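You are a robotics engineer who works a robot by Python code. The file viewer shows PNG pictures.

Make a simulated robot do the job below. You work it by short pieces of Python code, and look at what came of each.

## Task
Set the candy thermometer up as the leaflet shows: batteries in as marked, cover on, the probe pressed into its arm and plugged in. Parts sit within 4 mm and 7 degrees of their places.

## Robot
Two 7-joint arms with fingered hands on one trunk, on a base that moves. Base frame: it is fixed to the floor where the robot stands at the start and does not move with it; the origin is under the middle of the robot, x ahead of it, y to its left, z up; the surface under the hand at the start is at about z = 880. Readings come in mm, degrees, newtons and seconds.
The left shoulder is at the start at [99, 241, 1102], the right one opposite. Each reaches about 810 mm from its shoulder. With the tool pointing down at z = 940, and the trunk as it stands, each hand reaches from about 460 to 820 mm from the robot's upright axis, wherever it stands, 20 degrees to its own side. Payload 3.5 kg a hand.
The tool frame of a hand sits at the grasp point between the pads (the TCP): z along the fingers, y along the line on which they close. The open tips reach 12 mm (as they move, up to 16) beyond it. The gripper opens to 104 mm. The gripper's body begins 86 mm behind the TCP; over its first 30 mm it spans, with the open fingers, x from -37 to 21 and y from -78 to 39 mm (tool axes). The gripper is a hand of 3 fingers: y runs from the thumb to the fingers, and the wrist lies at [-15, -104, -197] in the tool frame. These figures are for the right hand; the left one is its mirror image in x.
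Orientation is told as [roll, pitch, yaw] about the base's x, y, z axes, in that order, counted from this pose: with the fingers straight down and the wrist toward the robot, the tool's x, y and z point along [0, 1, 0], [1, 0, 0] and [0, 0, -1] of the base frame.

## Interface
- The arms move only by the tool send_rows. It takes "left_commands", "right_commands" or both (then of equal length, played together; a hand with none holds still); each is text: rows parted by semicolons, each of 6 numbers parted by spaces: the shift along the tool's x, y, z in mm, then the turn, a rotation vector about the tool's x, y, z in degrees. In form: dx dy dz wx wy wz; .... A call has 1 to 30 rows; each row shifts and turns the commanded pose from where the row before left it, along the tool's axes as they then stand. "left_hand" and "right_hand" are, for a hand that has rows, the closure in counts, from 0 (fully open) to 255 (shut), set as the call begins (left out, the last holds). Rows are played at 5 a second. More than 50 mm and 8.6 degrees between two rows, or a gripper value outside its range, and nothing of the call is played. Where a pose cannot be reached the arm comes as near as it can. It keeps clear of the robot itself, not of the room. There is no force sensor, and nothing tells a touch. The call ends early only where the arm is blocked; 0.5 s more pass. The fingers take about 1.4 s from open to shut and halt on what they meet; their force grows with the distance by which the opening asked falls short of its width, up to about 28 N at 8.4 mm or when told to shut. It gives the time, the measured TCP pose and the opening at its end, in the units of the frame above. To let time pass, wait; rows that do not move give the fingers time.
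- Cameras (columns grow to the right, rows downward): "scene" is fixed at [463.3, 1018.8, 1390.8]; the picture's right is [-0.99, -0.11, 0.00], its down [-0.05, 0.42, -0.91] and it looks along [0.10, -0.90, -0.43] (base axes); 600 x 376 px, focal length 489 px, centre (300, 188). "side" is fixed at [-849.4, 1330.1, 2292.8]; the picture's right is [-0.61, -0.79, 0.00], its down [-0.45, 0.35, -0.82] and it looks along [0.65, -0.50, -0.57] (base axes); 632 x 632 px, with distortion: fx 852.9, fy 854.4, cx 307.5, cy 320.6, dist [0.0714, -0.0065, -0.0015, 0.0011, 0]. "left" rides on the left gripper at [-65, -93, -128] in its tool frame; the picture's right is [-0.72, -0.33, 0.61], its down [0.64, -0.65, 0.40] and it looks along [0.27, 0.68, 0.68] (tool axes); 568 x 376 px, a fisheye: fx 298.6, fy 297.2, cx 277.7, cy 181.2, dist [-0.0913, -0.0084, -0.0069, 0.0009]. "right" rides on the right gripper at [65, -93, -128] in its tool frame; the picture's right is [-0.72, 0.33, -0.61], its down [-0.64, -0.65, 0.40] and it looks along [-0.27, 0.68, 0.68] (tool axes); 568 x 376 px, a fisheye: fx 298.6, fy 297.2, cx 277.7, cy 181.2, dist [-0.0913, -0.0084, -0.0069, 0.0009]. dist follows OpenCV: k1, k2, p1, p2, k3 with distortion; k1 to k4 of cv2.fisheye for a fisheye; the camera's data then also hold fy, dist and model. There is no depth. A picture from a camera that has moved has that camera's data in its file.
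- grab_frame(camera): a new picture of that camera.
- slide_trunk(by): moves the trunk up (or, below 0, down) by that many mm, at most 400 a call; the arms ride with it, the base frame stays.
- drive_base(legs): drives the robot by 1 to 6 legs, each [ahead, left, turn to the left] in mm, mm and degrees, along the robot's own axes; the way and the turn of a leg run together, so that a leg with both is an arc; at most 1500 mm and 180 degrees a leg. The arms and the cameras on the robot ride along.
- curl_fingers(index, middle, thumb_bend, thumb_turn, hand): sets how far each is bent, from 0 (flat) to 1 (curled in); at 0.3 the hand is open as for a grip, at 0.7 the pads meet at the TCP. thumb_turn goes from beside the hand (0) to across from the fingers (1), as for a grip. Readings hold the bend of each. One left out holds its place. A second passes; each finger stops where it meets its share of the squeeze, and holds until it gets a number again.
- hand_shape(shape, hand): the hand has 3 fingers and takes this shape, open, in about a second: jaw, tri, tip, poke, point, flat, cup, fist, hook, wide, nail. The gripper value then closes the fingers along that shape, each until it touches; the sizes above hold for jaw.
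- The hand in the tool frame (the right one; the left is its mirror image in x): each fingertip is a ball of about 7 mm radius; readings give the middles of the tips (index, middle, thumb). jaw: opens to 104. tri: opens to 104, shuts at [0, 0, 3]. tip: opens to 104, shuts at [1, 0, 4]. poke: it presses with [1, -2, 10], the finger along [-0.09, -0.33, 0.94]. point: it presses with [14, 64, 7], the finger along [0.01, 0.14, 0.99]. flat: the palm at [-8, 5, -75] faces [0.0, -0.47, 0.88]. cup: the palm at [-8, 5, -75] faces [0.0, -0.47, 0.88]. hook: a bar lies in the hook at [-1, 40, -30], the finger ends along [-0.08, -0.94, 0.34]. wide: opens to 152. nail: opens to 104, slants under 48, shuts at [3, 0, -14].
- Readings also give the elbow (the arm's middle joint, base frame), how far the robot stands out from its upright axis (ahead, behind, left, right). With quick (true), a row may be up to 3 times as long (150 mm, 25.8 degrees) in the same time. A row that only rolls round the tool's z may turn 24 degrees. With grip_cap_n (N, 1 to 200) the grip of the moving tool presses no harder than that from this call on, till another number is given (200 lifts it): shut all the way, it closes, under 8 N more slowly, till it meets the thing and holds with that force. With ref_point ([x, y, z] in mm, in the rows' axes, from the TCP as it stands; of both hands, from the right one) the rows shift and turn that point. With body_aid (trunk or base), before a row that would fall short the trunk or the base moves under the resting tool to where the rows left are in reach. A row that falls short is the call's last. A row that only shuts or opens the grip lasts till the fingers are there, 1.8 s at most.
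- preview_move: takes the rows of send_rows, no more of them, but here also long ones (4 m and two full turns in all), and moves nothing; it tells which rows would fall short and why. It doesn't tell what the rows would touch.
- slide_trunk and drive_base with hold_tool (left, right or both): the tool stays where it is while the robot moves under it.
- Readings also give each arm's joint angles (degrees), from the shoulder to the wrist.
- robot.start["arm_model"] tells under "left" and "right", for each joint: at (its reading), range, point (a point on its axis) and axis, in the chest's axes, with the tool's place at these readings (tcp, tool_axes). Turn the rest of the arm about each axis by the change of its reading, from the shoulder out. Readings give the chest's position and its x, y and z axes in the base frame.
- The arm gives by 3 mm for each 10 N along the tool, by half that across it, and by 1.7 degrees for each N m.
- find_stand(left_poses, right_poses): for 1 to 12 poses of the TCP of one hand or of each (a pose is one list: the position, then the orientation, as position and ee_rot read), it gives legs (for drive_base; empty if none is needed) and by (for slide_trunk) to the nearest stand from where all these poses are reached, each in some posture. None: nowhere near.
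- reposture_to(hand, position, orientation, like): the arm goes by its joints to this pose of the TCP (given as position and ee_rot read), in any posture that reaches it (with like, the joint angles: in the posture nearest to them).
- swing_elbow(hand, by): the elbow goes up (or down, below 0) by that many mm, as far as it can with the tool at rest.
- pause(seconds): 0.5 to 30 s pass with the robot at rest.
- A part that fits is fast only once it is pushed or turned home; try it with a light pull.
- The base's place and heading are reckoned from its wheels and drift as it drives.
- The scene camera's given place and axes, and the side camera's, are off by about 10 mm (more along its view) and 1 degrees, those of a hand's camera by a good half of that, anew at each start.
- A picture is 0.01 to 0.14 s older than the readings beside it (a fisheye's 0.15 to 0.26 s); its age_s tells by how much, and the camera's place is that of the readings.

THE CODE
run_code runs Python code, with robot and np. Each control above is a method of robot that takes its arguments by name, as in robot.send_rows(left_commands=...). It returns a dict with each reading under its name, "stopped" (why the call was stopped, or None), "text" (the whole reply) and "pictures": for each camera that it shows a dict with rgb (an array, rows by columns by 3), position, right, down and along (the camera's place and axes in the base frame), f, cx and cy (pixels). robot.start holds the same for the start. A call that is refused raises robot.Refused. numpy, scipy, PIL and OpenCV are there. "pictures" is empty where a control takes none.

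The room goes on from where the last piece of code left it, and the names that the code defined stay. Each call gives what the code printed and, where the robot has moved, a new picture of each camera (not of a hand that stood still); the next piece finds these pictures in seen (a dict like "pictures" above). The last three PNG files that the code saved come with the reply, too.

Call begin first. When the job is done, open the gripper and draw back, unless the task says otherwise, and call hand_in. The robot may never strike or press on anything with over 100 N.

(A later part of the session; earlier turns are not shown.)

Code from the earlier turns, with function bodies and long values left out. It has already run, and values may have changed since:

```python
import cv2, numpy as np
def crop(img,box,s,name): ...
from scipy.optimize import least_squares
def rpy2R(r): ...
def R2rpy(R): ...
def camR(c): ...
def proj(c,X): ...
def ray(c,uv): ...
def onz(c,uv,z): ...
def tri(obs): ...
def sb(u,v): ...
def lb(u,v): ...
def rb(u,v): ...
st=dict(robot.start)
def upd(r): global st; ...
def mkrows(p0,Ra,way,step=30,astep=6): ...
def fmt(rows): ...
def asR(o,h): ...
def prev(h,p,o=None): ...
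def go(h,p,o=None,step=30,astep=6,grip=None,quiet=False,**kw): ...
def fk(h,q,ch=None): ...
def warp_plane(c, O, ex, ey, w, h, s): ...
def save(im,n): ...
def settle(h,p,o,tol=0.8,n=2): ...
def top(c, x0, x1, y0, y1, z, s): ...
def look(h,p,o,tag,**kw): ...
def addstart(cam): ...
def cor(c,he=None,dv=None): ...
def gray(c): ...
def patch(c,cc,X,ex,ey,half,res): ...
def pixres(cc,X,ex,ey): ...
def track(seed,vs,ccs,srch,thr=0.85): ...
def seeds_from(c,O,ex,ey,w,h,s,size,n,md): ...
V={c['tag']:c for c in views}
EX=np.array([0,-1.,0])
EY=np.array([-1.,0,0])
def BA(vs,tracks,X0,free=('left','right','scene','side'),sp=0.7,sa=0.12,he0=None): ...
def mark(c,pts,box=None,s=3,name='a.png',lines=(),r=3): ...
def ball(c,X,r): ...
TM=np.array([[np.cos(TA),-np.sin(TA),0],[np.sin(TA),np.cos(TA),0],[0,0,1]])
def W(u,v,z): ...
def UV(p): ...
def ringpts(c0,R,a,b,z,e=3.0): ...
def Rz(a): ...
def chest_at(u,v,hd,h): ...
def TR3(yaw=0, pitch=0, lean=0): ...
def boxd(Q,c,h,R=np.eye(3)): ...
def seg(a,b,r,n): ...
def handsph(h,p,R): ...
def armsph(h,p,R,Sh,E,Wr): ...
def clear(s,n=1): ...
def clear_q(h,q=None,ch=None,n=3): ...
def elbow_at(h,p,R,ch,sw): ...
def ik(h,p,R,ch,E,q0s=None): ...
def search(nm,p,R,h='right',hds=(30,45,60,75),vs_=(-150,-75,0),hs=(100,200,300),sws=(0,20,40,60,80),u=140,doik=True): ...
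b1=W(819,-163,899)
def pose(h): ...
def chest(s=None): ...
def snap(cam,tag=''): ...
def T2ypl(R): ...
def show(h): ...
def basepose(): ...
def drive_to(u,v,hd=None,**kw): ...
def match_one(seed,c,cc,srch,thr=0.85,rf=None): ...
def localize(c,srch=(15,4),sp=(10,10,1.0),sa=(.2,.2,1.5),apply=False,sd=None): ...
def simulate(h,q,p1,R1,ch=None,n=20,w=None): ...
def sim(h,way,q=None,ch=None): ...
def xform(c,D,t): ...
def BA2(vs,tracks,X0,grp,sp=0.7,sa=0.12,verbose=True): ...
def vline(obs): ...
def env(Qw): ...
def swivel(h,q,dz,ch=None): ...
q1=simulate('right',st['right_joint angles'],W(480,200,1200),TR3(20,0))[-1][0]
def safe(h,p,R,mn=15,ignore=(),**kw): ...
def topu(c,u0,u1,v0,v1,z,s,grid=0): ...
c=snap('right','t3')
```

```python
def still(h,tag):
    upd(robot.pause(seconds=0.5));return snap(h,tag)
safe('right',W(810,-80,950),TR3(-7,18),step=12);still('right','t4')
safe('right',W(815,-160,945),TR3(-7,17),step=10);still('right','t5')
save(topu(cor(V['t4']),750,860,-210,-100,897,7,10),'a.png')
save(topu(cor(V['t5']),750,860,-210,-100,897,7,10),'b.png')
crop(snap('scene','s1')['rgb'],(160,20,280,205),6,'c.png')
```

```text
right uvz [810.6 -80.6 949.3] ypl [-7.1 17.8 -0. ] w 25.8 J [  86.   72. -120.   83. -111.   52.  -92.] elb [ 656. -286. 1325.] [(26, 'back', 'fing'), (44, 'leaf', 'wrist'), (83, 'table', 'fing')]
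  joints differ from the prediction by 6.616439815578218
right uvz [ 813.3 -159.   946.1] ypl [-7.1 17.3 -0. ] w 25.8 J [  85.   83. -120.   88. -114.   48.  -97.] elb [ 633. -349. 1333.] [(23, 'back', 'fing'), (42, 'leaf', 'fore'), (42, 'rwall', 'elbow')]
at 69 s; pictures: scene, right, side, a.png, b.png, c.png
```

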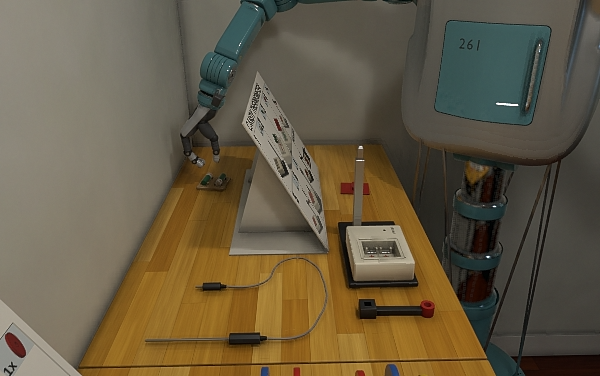

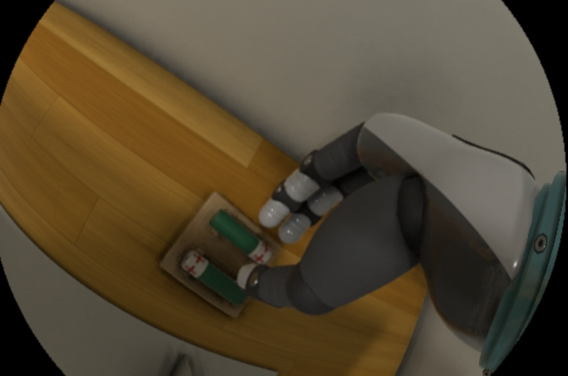

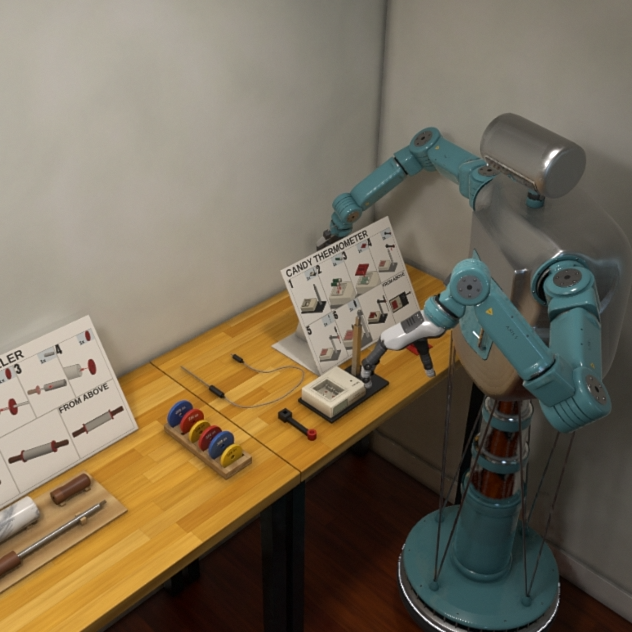

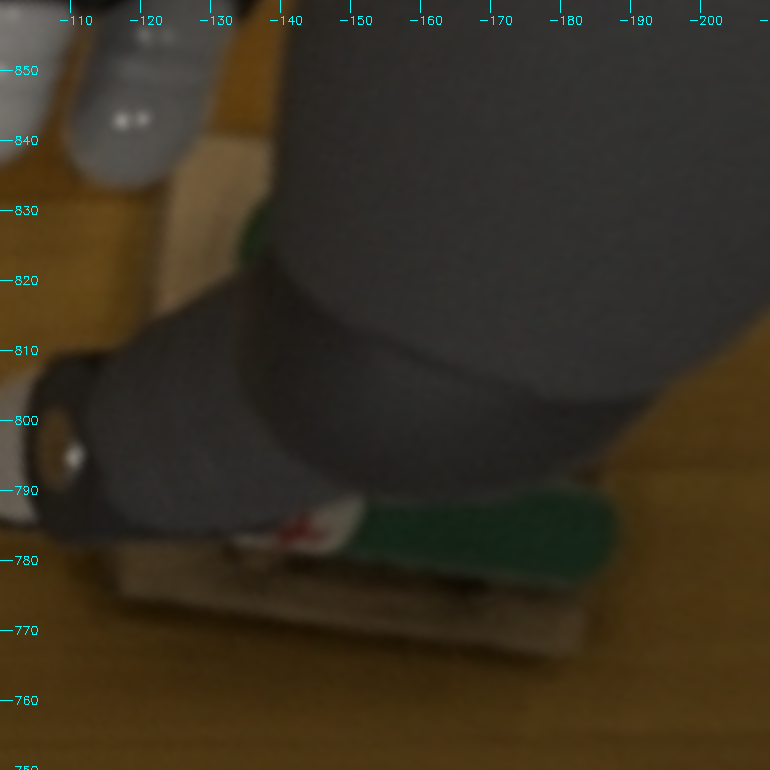

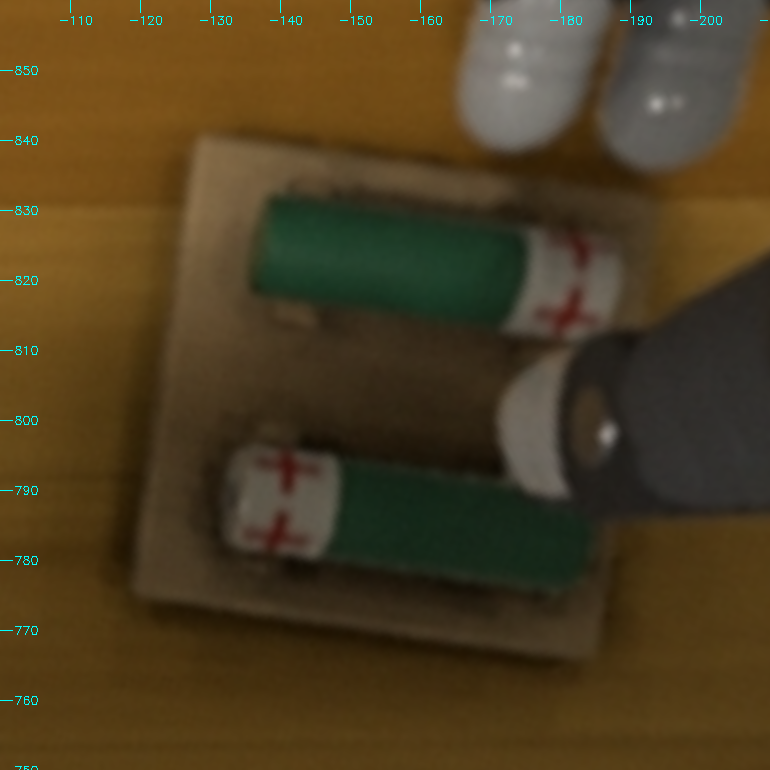

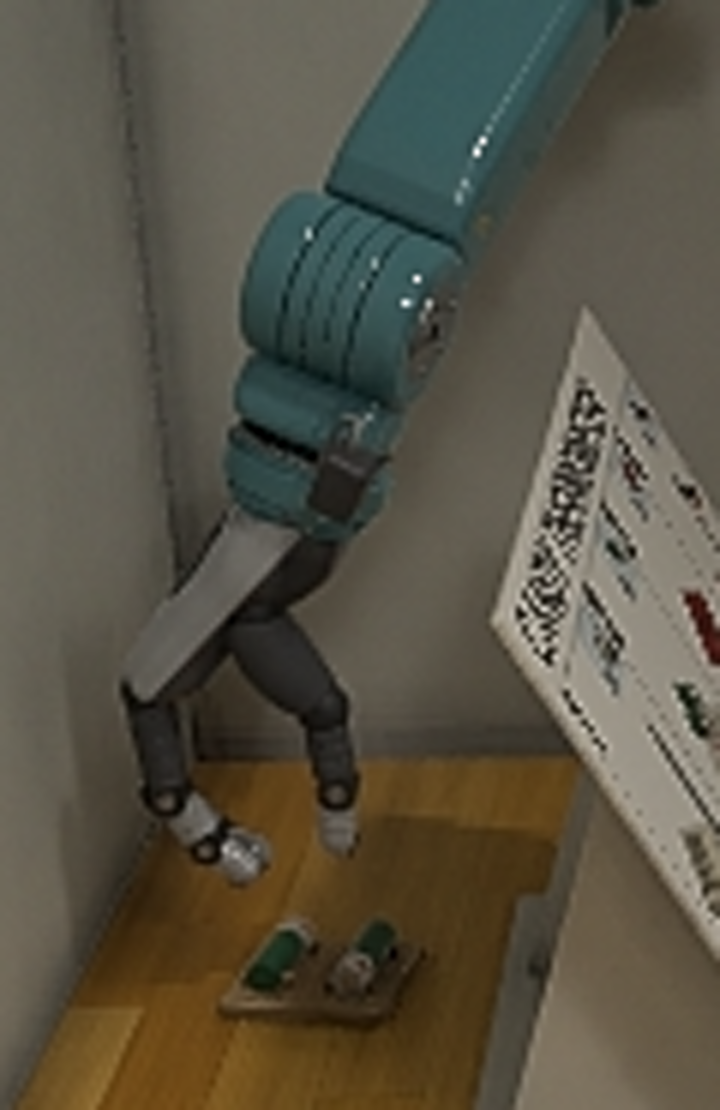

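```python
def tp(tag,px,py,u1,v1,z,s):
    c=cor(V[tag]);return (c,proj(c,W(u1-py/s,v1-px/s,z))[0])
def T3(*obs):
    X,e=tri(list(obs));return UV(X),np.round(e,2)
g=lambda t,x,y:tp(t,x,y,860,-100,897,7)
print('b2 plus near',T3(g('t3',272,528),g('t4',300,530),g('t5',277,540)))
print('b2 plus far',T3(g('t3',283,458),g('t5',288,468)))
print('b1 plus',T3(g('t3',575,245),g('t5',580,248)))
print('tray c1',T3(g('t3',118,592),g('t4',118,597),g('t5',135,597),g('t2',122,598)))
print('tray c2',T3(g('t3',587,652),g('t4',578,660),g('t5',594,660),g('t2',603,660)))
def cyl_lines(c,A,B,r):
    A=np.array(A,float);B=np.array(B,float);d=(B-A)/np.linalg.norm(B-A);e=c['position']-A;e-=d*(e@d);e/=np.linalg.norm(e);s=np.cross(d,e)
    t=np.linspace(0,2*np.pi,24);ring=lambda P_:[P_+r*(np.cos(x)*e+np.sin(x)*s) for x in t]
    return [ring(A),ring(B),[A+r*s,B+r*s],[A-r*s,B-r*s]]
def cyl_sdf(c,uv_rays,A,B,r,n=14):
    # signed distance (mm) of rays to a finite cylinder, sampled along the ray near the axis
    d=(B-A);L_=np.linalg.norm(d);d=d/L_;O=c['position'];w=O-A
    b=uv_rays@d;t0=(b*(w@d)-uv_rays@w)/np.maximum(1-b*b,1e-6)
    sA=np.clip(w@d+t0*b,0,L_);t0=((A+sA[:,None]*d-O)*uv_rays).sum(1)
    t=t0[:,None]+np.linspace(-1.6*r,1.6*r,n)[None];Q=w+t[...,None]*uv_rays[:,None]
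    s=Q@d;rad=np.linalg.norm(Q-s[...,None]*d,axis=2)
    return np.maximum(rad-r,np.abs(s-L_/2)-L_/2).min(1)
def rays_of(c,uv): return np.array([ray(c,x) for x in uv])
def green(im):
    f=im.astype(np.float32)+4;return (f[...,1]-f[...,0])/(f[...,1]+f[...,0])
def gedge(c,X,rad,thr=0.06):
    q=proj(c,X)[0];gi=green(cv2.GaussianBlur(c['rgb'],(0,0),0.6));gi=cv2.resize(gi,None,fx=4,fy=4,interpolation=cv2.INTER_CUBIC)
    cs_,_=cv2.findContours((gi>thr).astype(np.uint8),cv2.RETR_EXTERNAL,cv2.CHAIN_APPROX_NONE)
    cs_=[(x[:,0]+0.5)/4-0.5 for x in cs_ if len(x)>40];x=min(cs_,key=lambda x:np.linalg.norm(x.mean(0)-q));return x[::4]
def fit_green(tags,ctr,yaw,fix=None):
    data=[(cor(V[t]),None) for t in tags];data=[(c,rays_of(c,gedge(c,W(*ctr),0))) for c,_ in data]
    def geo(x):
        d=Rz(x[3]+7.2)@[0,1,0];C=W(*x[:3]);return C-d*x[4]/2,C+d*x[4]/2,x[5]
    f=lambda x:np.concatenate([cyl_sdf(c,R_,*geo(x)) for c,R_ in data])
    s=least_squares(f,np.r_[ctr,yaw,35,7.2],loss='cauchy',f_scale=0.4);print(np.array2string(s.x,precision=2),'med',np.median(np.abs(s.fun)).round(2));return s.x,geo(s.x)
x1,g1=fit_green(['t1','t3','t5'],[823,-155,897],-7)
x2,g2=fit_green(['t3','t4','t5'],[785,-165,897],-7)
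ims=[]
for t in('t3','t5'):
    c=cor(V[t]);ims.append(mark(c,[],(170,190,310,320),5,None,cyl_lines(c,*g1)+cyl_lines(c,*g2)))
save(np.hstack(ims),'a.png')
```

```text
b2 plus near (array([ 783.5, -136.7,  906.4]), array([1.1, 0.5, 1.8]))
b2 plus far (array([ 794.7, -143.6,  887.2]), array([0.7, 0.9]))
b1 plus (array([ 827.9, -188.9,  883.4]), array([0.2, 0.2]))
tray c1 (array([ 774.9, -119.2,  891.8]), array([1.4, 0.4, 1.2, 0.1]))
tray c2 (array([ 765.9, -187.4,  891.8]), array([1.2, 0.6, 0.6, 1. ]))
[ 826.57 -160.44  880.91   -7.83   36.64    7.37] med 0.24
[ 784.91 -163.64  900.73   -8.96   31.68    6.39] med 0.5
at 69 s; pictures: a.png
```

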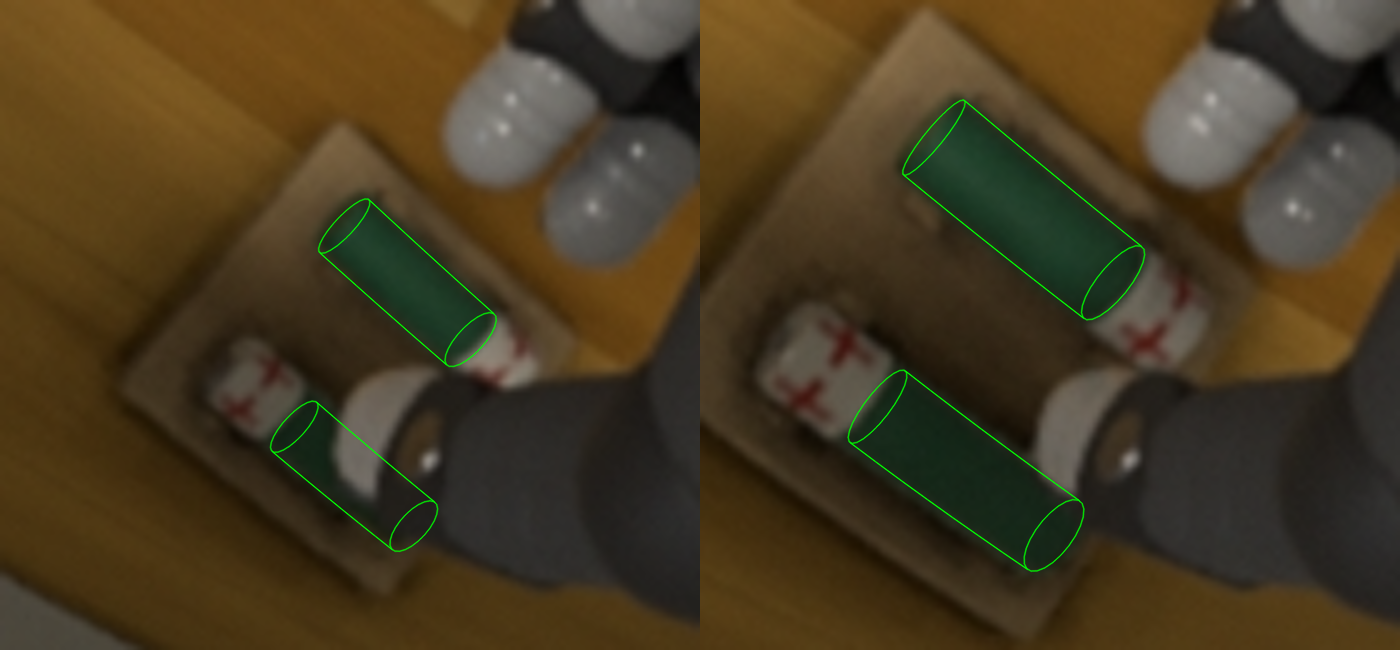

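```python
def fit_green2(tags,ctr,yaw,L_=35.5,r=7.1,fixz=None):
    data=[cor(V[t]) for t in tags];data=[(c,rays_of(c,gedge(c,W(*ctr),0,0.03 if c['cam']=='scene' else 0.06)),c['cam']) for c in data]
    def geo(x):
        d=Rz(x[3]+7.2)@[0,1,0];C=W(*x[:3]);return C-d*L_/2,C+d*L_/2,r
    f=lambda x:np.concatenate([cyl_sdf(c,R_,*geo(x))*(1 if k=='scene' else 0.7) for c,R_,k in data]+[[0 if fixz is None else (x[2]-fixz)*100]])
    s=least_squares(f,np.r_[ctr,yaw],loss='soft_l1',f_scale=0.5);print(tags,np.array2string(s.x,precision=2),'med',np.median(np.abs(s.fun)).round(2));return s.x,geo(s.x)
x1,g1=fit_green2(['s1','t3','t5'],[823,-155,897],-7)
x2,g2=fit_green2(['s1','t4','t5'],[785,-165,897],-7)
fit_green2(['t4','t5'],[785,-165,897],-7)
for t in('t3','t5'):fit_green2([t],[823,-155,897],-7,fixz=898)
c=cor(V['s1']);p,R=pose('right');tips=[p+R@np.array(t) for t in st['right_fingertips']]
mark(c,[],(180,145,240,200),16,'a.png',cyl_lines(c,*g1)+cyl_lines(c,*g2)+[ball(c,t,7) for t in tips])
```

```text
['s1', 't3', 't5'] [ 823.99 -156.49  892.75   -7.73] med 0.29
['s1', 't4', 't5'] [ 785.21 -169.22  888.28   -7.49] med 0.52
['t4', 't5'] [ 785.01 -168.55  890.84   -7.91] med 0.37
['t3'] [ 823.54 -154.1   898.     -7.91] med 0.23
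['t5'] [ 822.34 -155.31  898.     -7.81] med 0.23
at 69 s; pictures: a.png
```

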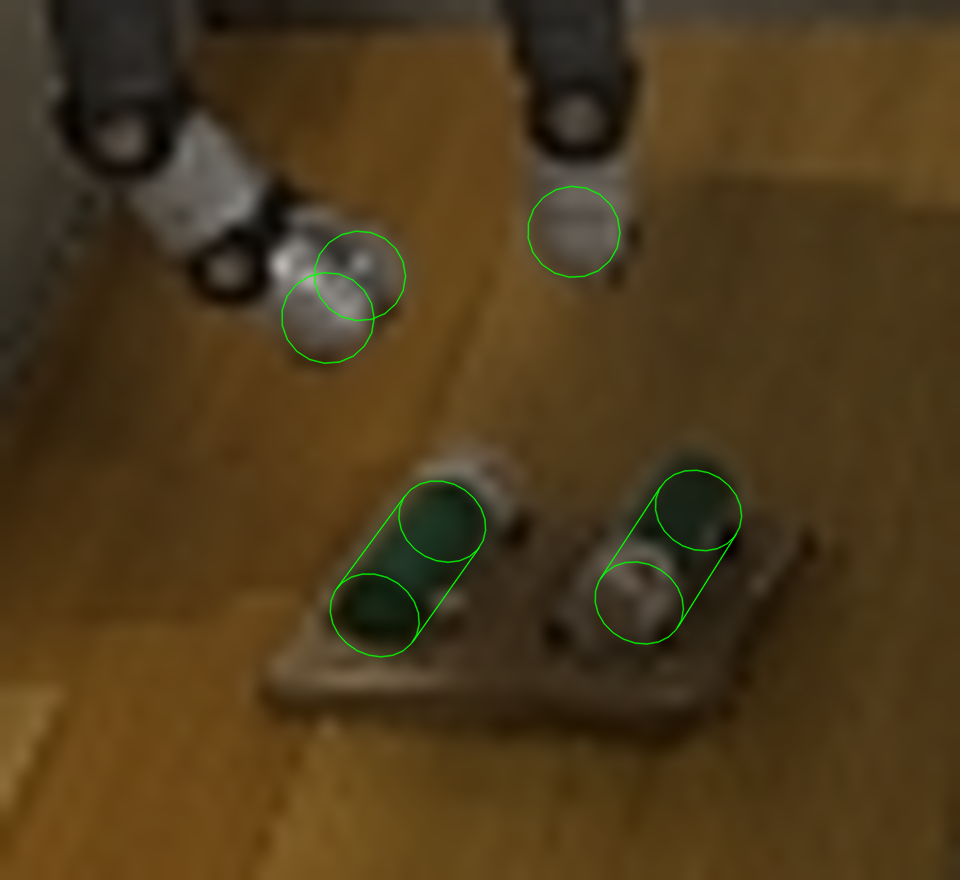

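```python
def px(tag,x,y,box,s): return (cor(V[tag]),np.array([box[0]+(x+0.5)/s-0.5,box[1]+(y+0.5)/s-0.5]))
S_=lambda x,y:px('s1',x,y,(180,145),16);H5=lambda x,y:px('t5',x-700,y,(170,190),5);H3=lambda x,y:px('t3',x,y,(170,190),5)
print('b1 minus end',T3(S_(377,602),H5(933,137)))
print('b2 plus end',T3(S_(632,590),H5(790,335)))
print('tray far-left corner',T3(S_(265,680),H5(926,6)))
print('tray near-right corner',T3(S_(808,535),H5(1030,640)))
print('tray near-left corner',T3(S_(700,700),H3(120,385)))
```

```text
b1 minus end (array([ 825.7, -139. ,  894.9]), array([0. , 0.1]))
b2 plus end (array([ 787.7, -133.8,  898.5]), array([1. , 3.6]))
tray far-left corner (array([ 843.4, -130.6,  886. ]), array([0.4, 1.2]))
tray near-right corner (array([ 766. , -192.2,  881.2]), array([0.2, 0.5]))
tray near-left corner (array([ 775.2, -119.7,  886.2]), array([0.6, 1.4]))
at 69 s; pictures: none, as the robot has not moved
```

```python
B1=W(822.3,-163.3,895.7);Rg=TR3(-7.8,14)
pg=B1-Rg@np.array([-2,0,6.])
print(UV(pg));sim('right',[(pg+[0,0,18],Rg),(pg,Rg)])
safe('right',pg+[0,0,18],Rg,mn=10,ignore=('table',),step=8,grip=198)
c=still('right','t6')
x1,g1=fit_green2(['t6'],[823,-155,897],-7,fixz=895.7)
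save(topu(cor(c),750,860,-210,-100,896,7,10),'a.png')
cs=cor(snap('scene','s2'));p,R=pose('right');tips=[p+R@np.array(t) for t in st['right_fingertips']]
mark(cs,[],(170,40,280,200),6,'b.png',[ball(cs,t,7) for t in tips])
```

```text
[ 824.  -161.5  901.5]
 sim [ 824.  -161.5  919.5] [  81.   80. -122.   84. -120.   42.  -89.] err 0 elb [ 640. -331. 1325.] min (18, 'back', 'fing') end [(18, 'back', 'fing'), (26, 'leaf', 'fore')]
 sim [ 824.  -161.5  901.5] [  78.   77. -123.   81. -120.   39.  -87.] err 0 elb [ 643. -319. 1318.] min (18, 'back', 'fing') end [(18, 'back', 'fing'), (18, 'leaf', 'fore')]
right uvz [ 825.5 -162.8  919.3] ypl [-7.6 13.9  0. ] w 23.3 J [  81.   80. -122.   84. -119.   42.  -90.] elb [ 638. -331. 1323.] [(16, 'back', 'fing'), (27, 'leaf', 'fore'), (56, 'table', 'fing')]
['t6'] [ 823.68 -154.43  895.7    -7.77] med 0.2
at 71 s; pictures: scene, right, side, a.png, b.png
```

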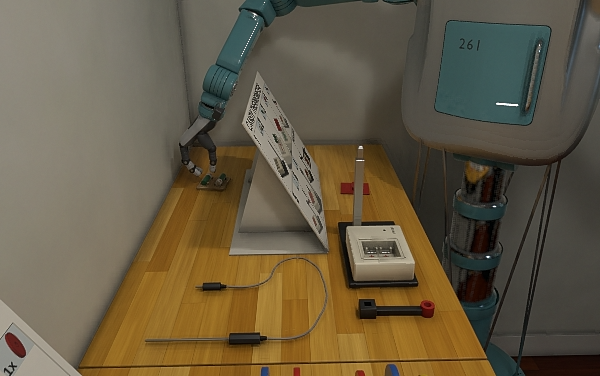

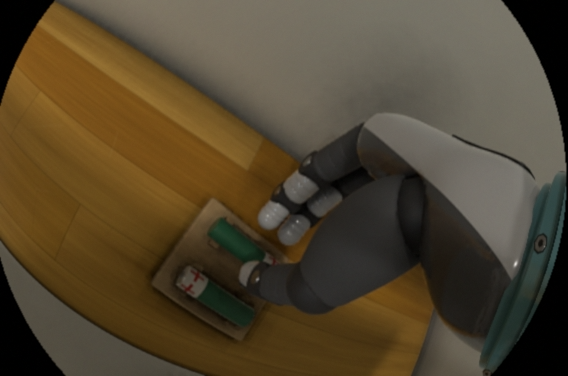

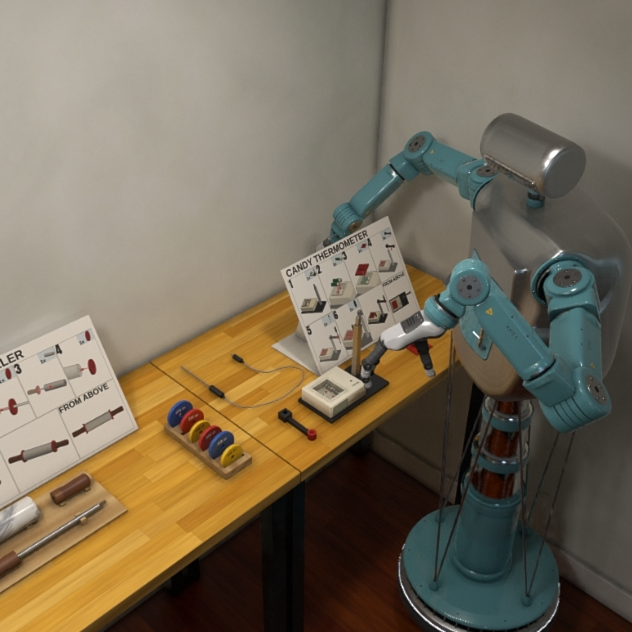

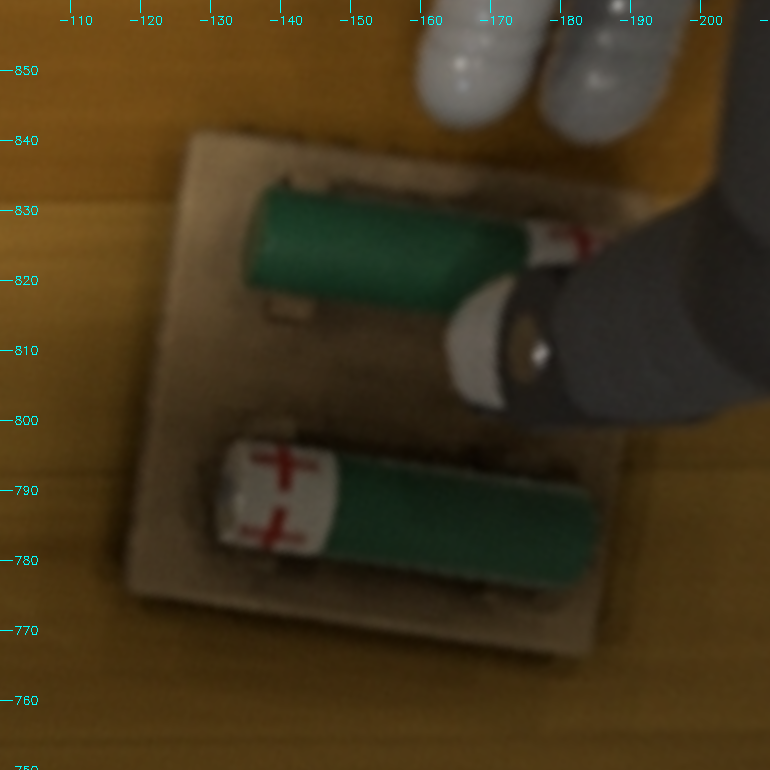

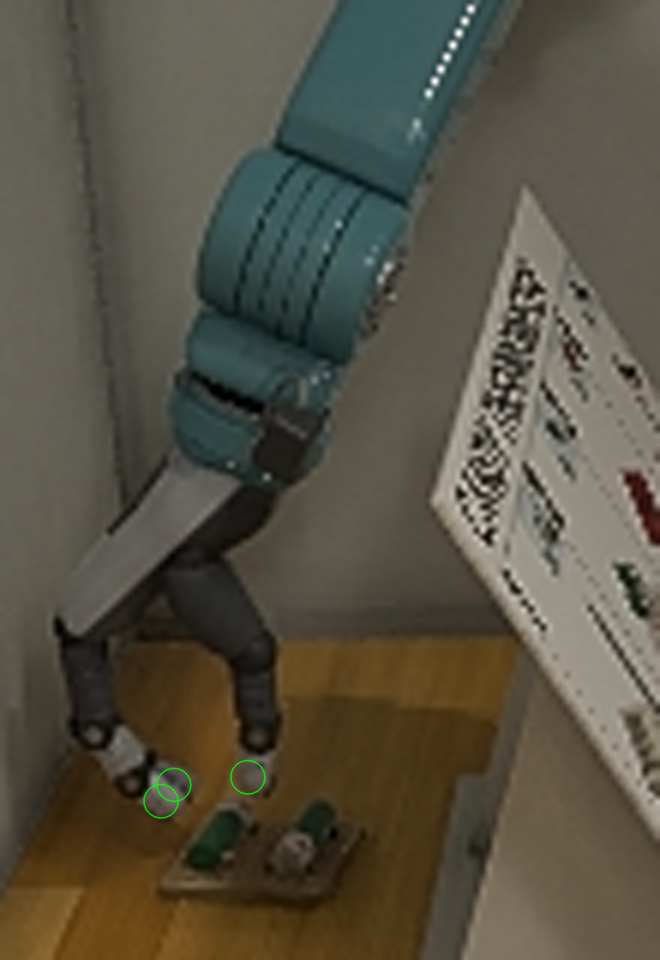

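```python
def hold(h,grip=None,n=1,**kw):
    a={h+'_commands':'; '.join(['0 0 0 0 0 0']*n)};a.update(kw)
    if grip is not None:a[h+'_hand']=int(grip)
    r=upd(robot.send_rows(**a));print(h,'w',st[h+'_gripper_width'],st[h+'_fingertips']);return r
def rel(h,d,step=8,**kw):
    p,R=pose(h);return go(h,p+TM@np.array(d,float),R,step=step,**kw)
B1=W(822.7,-161.8,895.7);pg=B1-Rg@np.array([-2,0,6.])
safe('right',pg,Rg,mn=10,ignore=('table',),step=5)
c=still('right','t7')
hold('right',255,grip_cap_n=8);hold('right',n=2)
c=still('right','t8')
rel('right',[-2,0,25],step=6)
c=still('right','t9');print(st['right_fingertips'])
save(np.hstack([mark(cor(V[t]),[],(200,180,330,310),3.5,None) for t in('t7','t8','t9')]),'a.png')
cs=cor(snap('scene','s3'));mark(cs,[],(170,130,250,200),10,'b.png')
```

```text
right uvz [ 825.3 -159.9  902.7] ypl [-8.1 13.8  0. ] w 23.4 J [  78.   77. -122.   81. -120.   40.  -87.] elb [ 643. -318. 1318.] [(17, 'back', 'fing'), (19, 'leaf', 'fore'), (40, 'table', 'fing')]
right w 12.5 [[6.1, 14.7, 3.8], [-9.8, 10.2, 2.2], [0.1, -14.5, 3.3]]
right w 11.8 [[6.3, 14.4, 3.8], [-9.8, 10.2, 2.2], [0.1, -14.5, 3.3]]
right uvz [ 821.8 -160.5  926.4] ypl [-8.2 14.   0. ] w 9.9 J [  81.   81. -120.   86. -120.   44.  -90.] elb [ 639. -337. 1325.] [(20, 'back', 'fing'), (28, 'leaf', 'fore'), (53, 'rwall', 'elbow')]
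[[5.0, 10.8, 3.6], [-10.7, 10.1, 4.9], [0.2, -12.2, 3.0]]
at 77 s; pictures: scene, right, side, a.png, b.png
```

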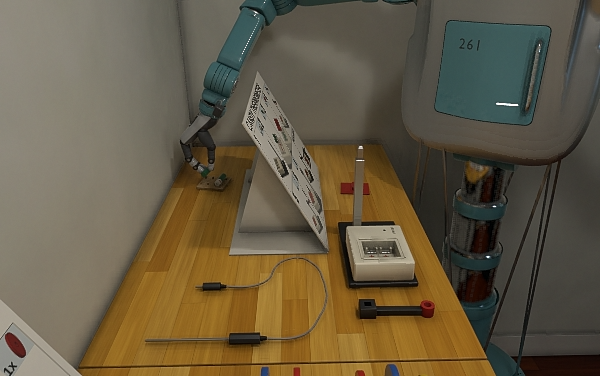

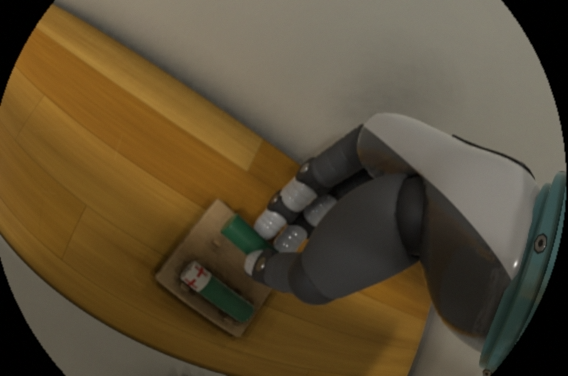

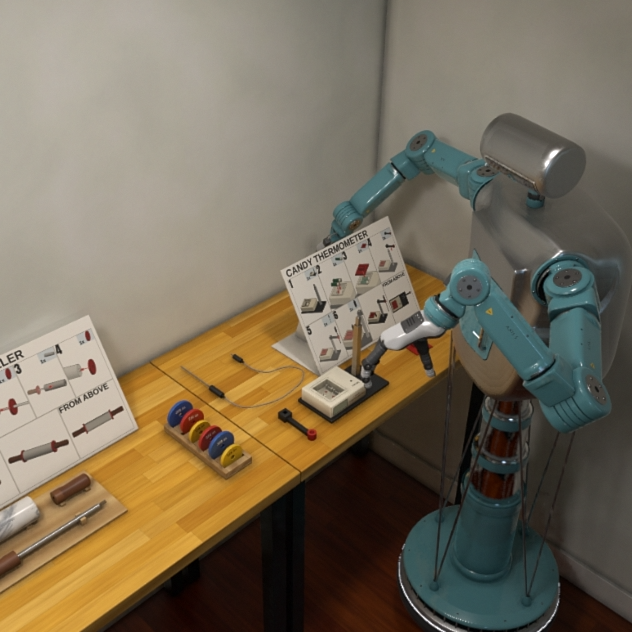

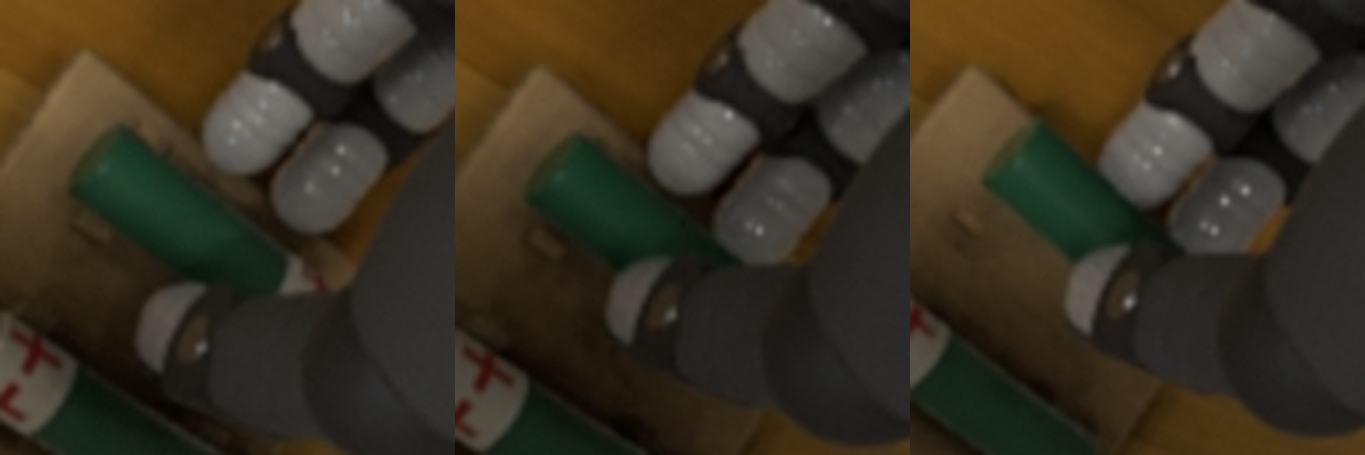

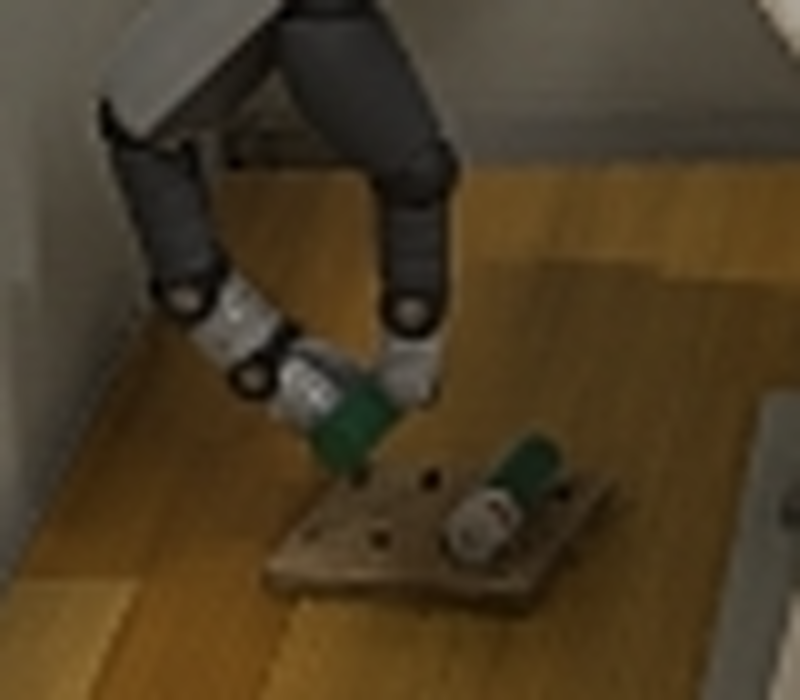

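```python
for i in range(2):
    upd(robot.pause(seconds=1.5));print(st['right_gripper_width'],st['right_fingertips'])
c=snap('right','t10');cs=snap('scene','s4')
p,R=pose('right')
def inhand(X,h='right'): p,R=pose(h);return (np.array(X)-p)@R
cc=cor(c)
def batmodel(ctr,d,L_=50.5): 
    d=np.array(d,float);d/=np.linalg.norm(d);return np.array(ctr)-d*L_/2,np.array(ctr)+d*L_/2
ims=[];ims2=[]
for z in(4,7,10):
    A,B=batmodel([-2,-0.7,z],[1,0,0]);A=p+R@A;B=p+R@B
    tips=[p+R@np.array(t) for t in st['right_fingertips']]
    ims.append(mark(cc,[],(205,195,305,295),4.5,None,cyl_lines(cc,A,B,7.1)+[ball(cc,t,6.5) for t in tips]))
    ims2.append(mark(cor(cs),[],(190,155,220,185),15,None,cyl_lines(cor(cs),A,B,7.1)+[ball(cor(cs),t,6.5) for t in tips]))
save(np.vstack([np.hstack(ims),np.hstack(ims2)]),'a.png')
```

```text
9.9 [[5.0, 10.8, 3.6], [-10.7, 10.1, 4.9], [0.2, -12.2, 3.0]]
9.9 [[5.0, 10.8, 3.6], [-10.7, 10.1, 4.9], [0.2, -12.2, 3.0]]
at 80 s; pictures: scene, side, a.png
```

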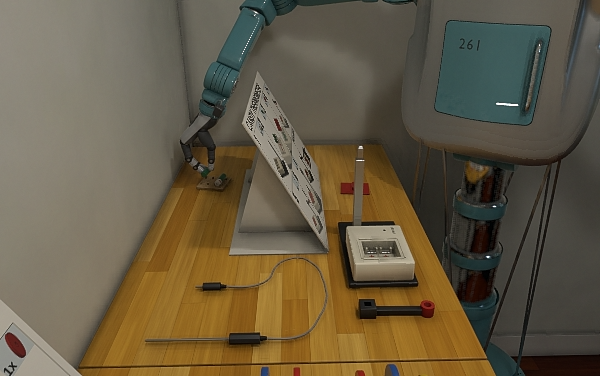

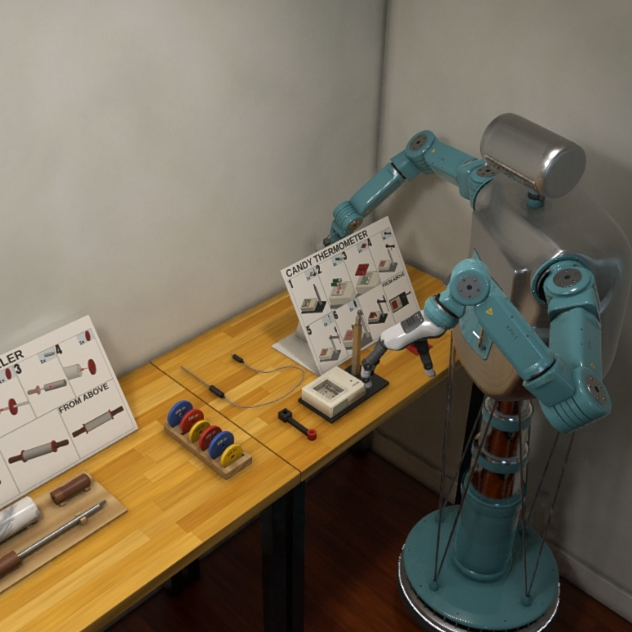

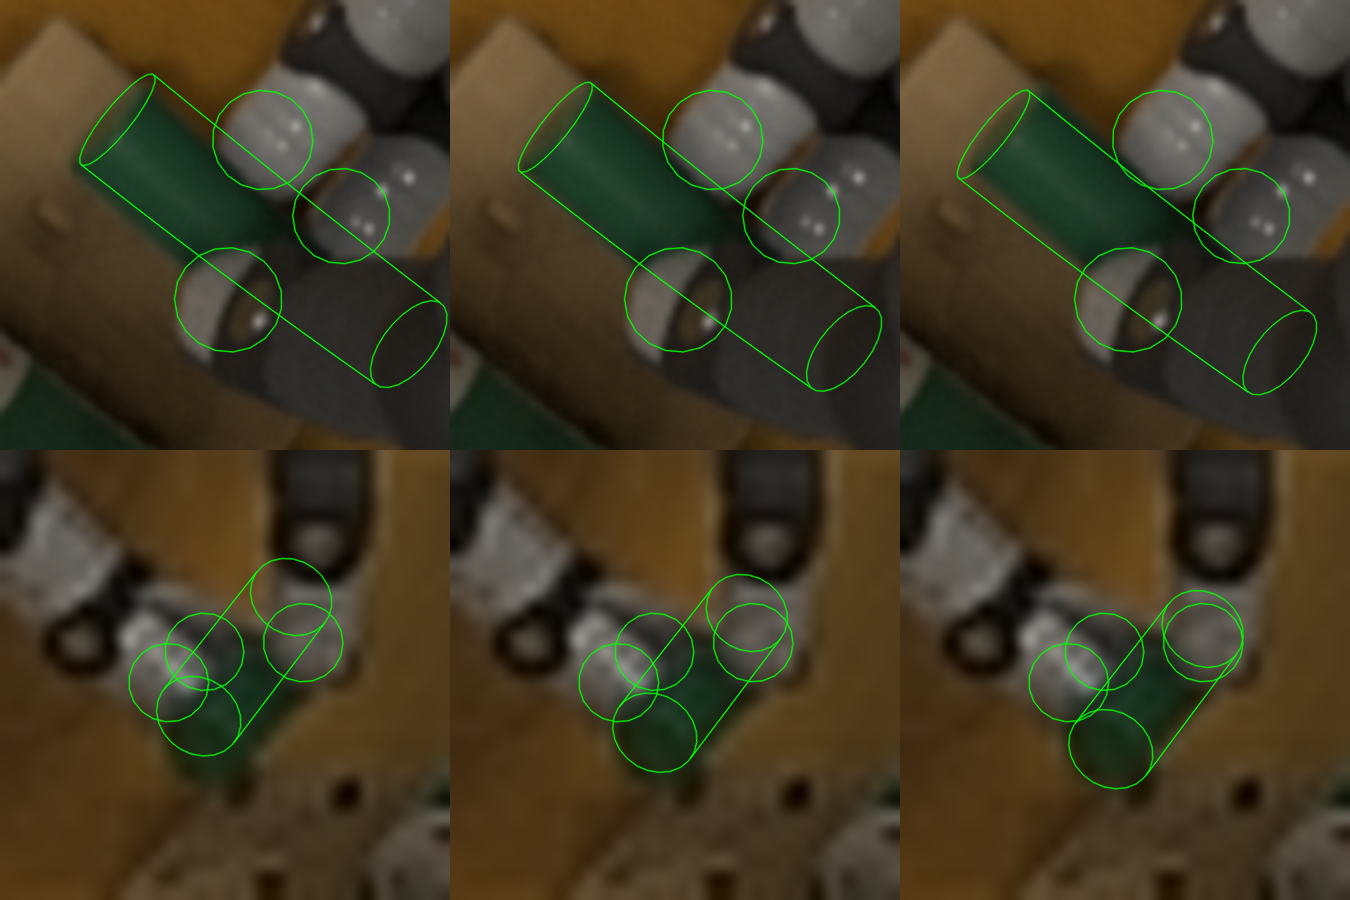

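```python
def chk(h='right',lo=8):
    w=st[h+'_gripper_width']
    if w<lo: raise RuntimeError('grip changed %s'%w)
safe('right',W(810,-120,960),TR3(-5,18),step=8,astep=2,mn=10);chk()
safe('right',W(805,-40,990),TR3(0,20),step=10,astep=2);chk()
safe('right',W(790,-40,1220),TR3(0,22),step=12,astep=2);chk()
safe('right',W(700,40,1250),TR3(15,18),step=12,astep=2);chk()
safe('right',W(490,210,1200),TR3(15,10),step=12,astep=2);chk()
safe('right',W(450,230,1020),TR3(0,10),step=12,astep=2);chk()
c=still('right','i1');print(st['right_fingertips'])
cs=snap('scene','s5');crop(cs['rgb'],(320,150,450,300),6,'a.png')
sim('left',[(W(200,380,1150),TR3(20,10)),(W(380,400,1060),TR3(-40,0))])
```

```text
right uvz [ 809.9 -118.9  959.1] ypl [-4.9 18.   0. ] w 10.0 J [  85.   80. -116.   88. -113.   52.  -98.] elb [ 640. -325. 1334.] [(27, 'back', 'fing'), (47, 'leaf', 'cam'), (63, 'rwall', 'elbow')]
right uvz [805.  -39.3 990.3] ypl [ 0.  20.  -0.2] w 10.7 J [  88.   70. -112.   83. -107.   59. -103.] elb [ 657. -276. 1333.] [(28, 'back', 'fing'), (45, 'leaf', 'cam'), (103, 'wedge', 'fore')]
right uvz [ 789.3  -42.3 1220.1] ypl [ 0.1 21.8 -0. ] w 10.7 J [ 110.   76.  -96.   90. -100.   96. -112.] elb [ 648. -305. 1386.] [(41, 'back', 'fing'), (84, 'rwall', 'elbow'), (139, 'leaf', 'fing')]
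right uvz [ 699.4   42.  1249.8] ypl [14.7 18.   0. ] w 0.0 J [ 110.   65.  -92.  102.  -98.   98. -105.] elb [ 656. -254. 1404.] [(132, 'leaf', 'fing'), (136, 'rwall', 'elbow'), (137, 'back', 'fing')]
Traceback (most recent call last):
  File "code35", line 8, in <module>
    safe('right',W(700,40,1250),TR3(15,18),step=12,astep=2);chk()
                                                            ~~~^^
  File "code35", line 4, in chk
    if w<lo: raise RuntimeError('grip changed %s'%w)
             ^^^^^^^^^^^^^^^^^^^^^^^^^^^^^^^^^^^^^^^
RuntimeError: grip changed 0.0
at 91 s; pictures: scene, right, side
```

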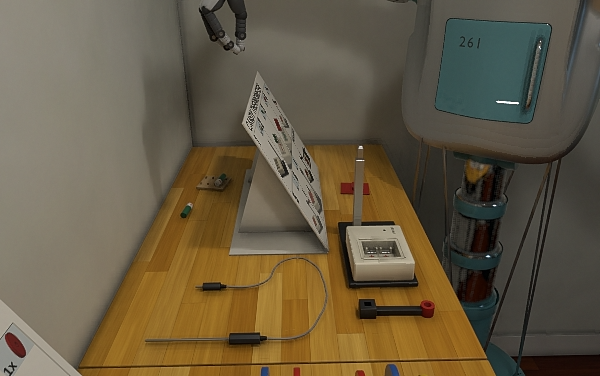

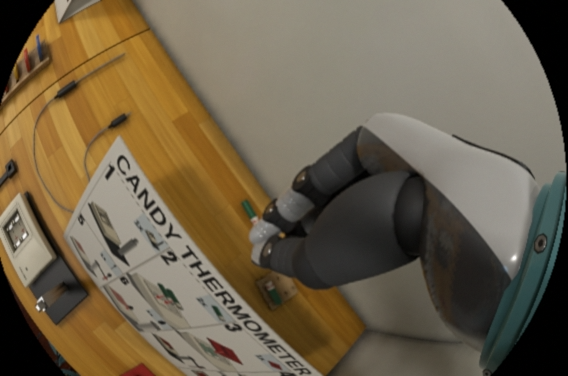

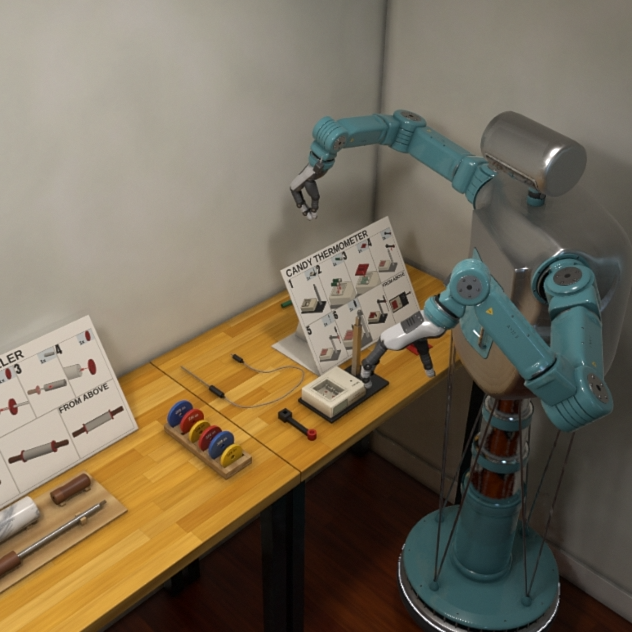

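```python
hold('right',190)
safe('right',W(780,40,1220),TR3(0,20),step=15)
c=still('right','d1');cs=snap('scene','s6')
save(topu(cor(c),720,920,-220,120,888,3.5,20),'a.png')
crop(cs['rgb'],(160,160,250,230),10,'b.png')
print(UV(onz(cor(cs),(187,211),888)))
```

```text
right w 25.8 [[6.3, 19.6, 4.6], [-11.1, 20.3, 4.6], [0.6, -20.4, 2.7]]
right uvz [ 780.5   39.1 1221.3] ypl [ 0.1 20.2 -0.3] w 26.0 J [ 106.   62.  -95.   82. -101.   94. -106.] elb [ 656. -235. 1398.] [(54, 'back', 'fing'), (133, 'leaf', 'fing'), (154, 'rwall', 'elbow')]
[839.   -1.3 888. ]
at 95 s; pictures: scene, right, side, a.png, b.png
```

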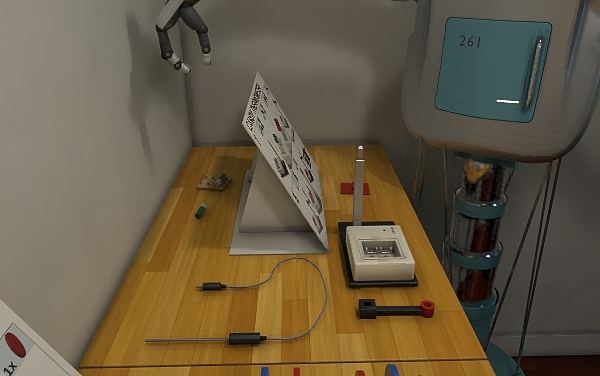

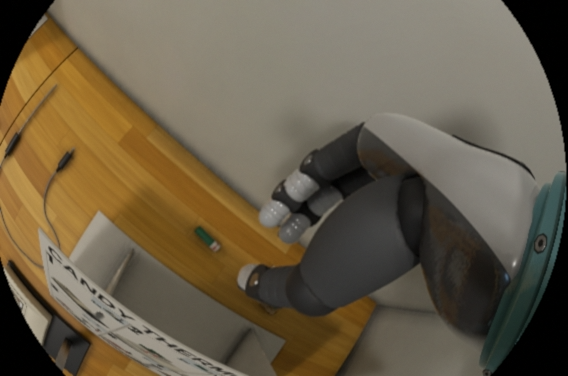

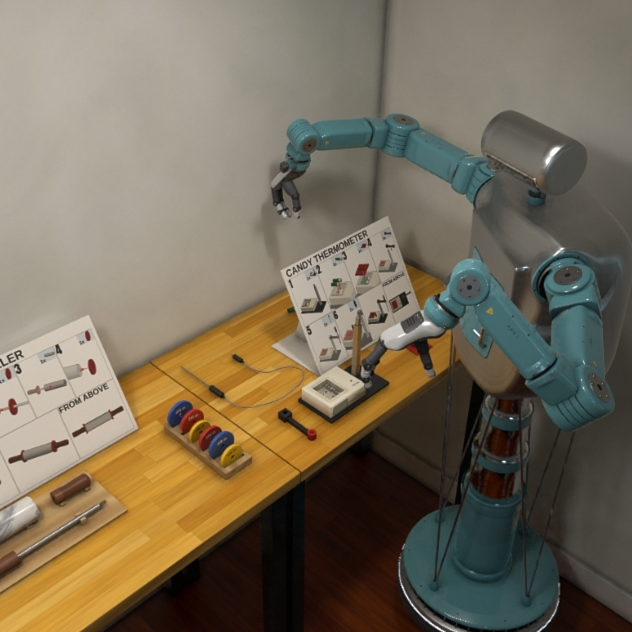

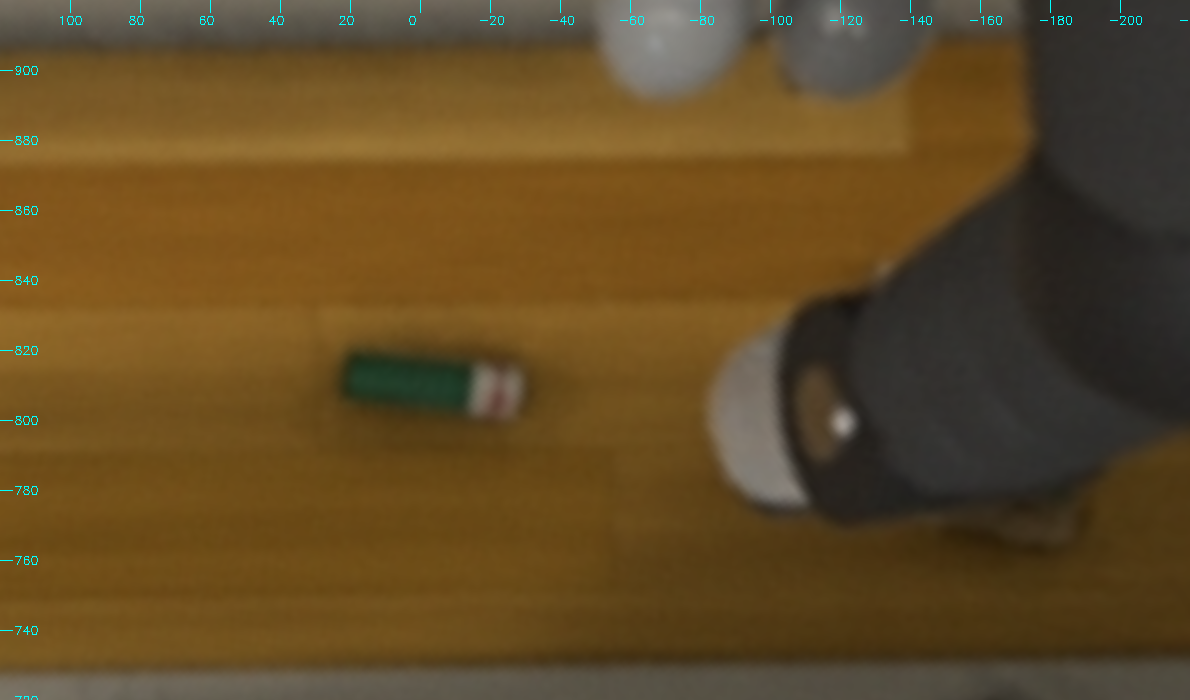

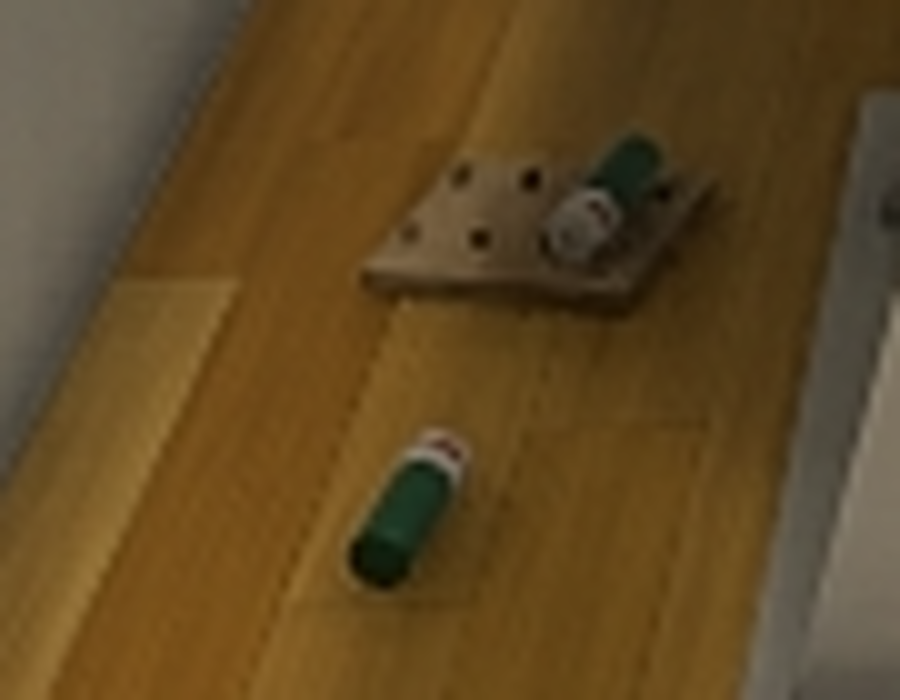

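```python
def batpos(tag,ctr,z=888.2):
    c=snap('right',tag);cc=cor(c);e=gedge(cc,W(*ctr),0);P_=np.array([UV(onz(cc,q,z)) for q in e]);m=P_.mean(0);d=np.linalg.svd(P_[:,:2]-m[:2])[2][0];d*=np.sign(d[1])
    print(st['t'],m,np.degrees(np.arctan2(-d[0],d[1])).round(1));return m
m=batpos('d2',[800,3,888])
upd(robot.pause(seconds=0.5));m=batpos('d3',m)
```

```text
95.0 [810.6   3.2 888.2] -5.3
95.5 [811.1   3.4 888.2] -5.7
at 96 s; pictures: scene, side
```

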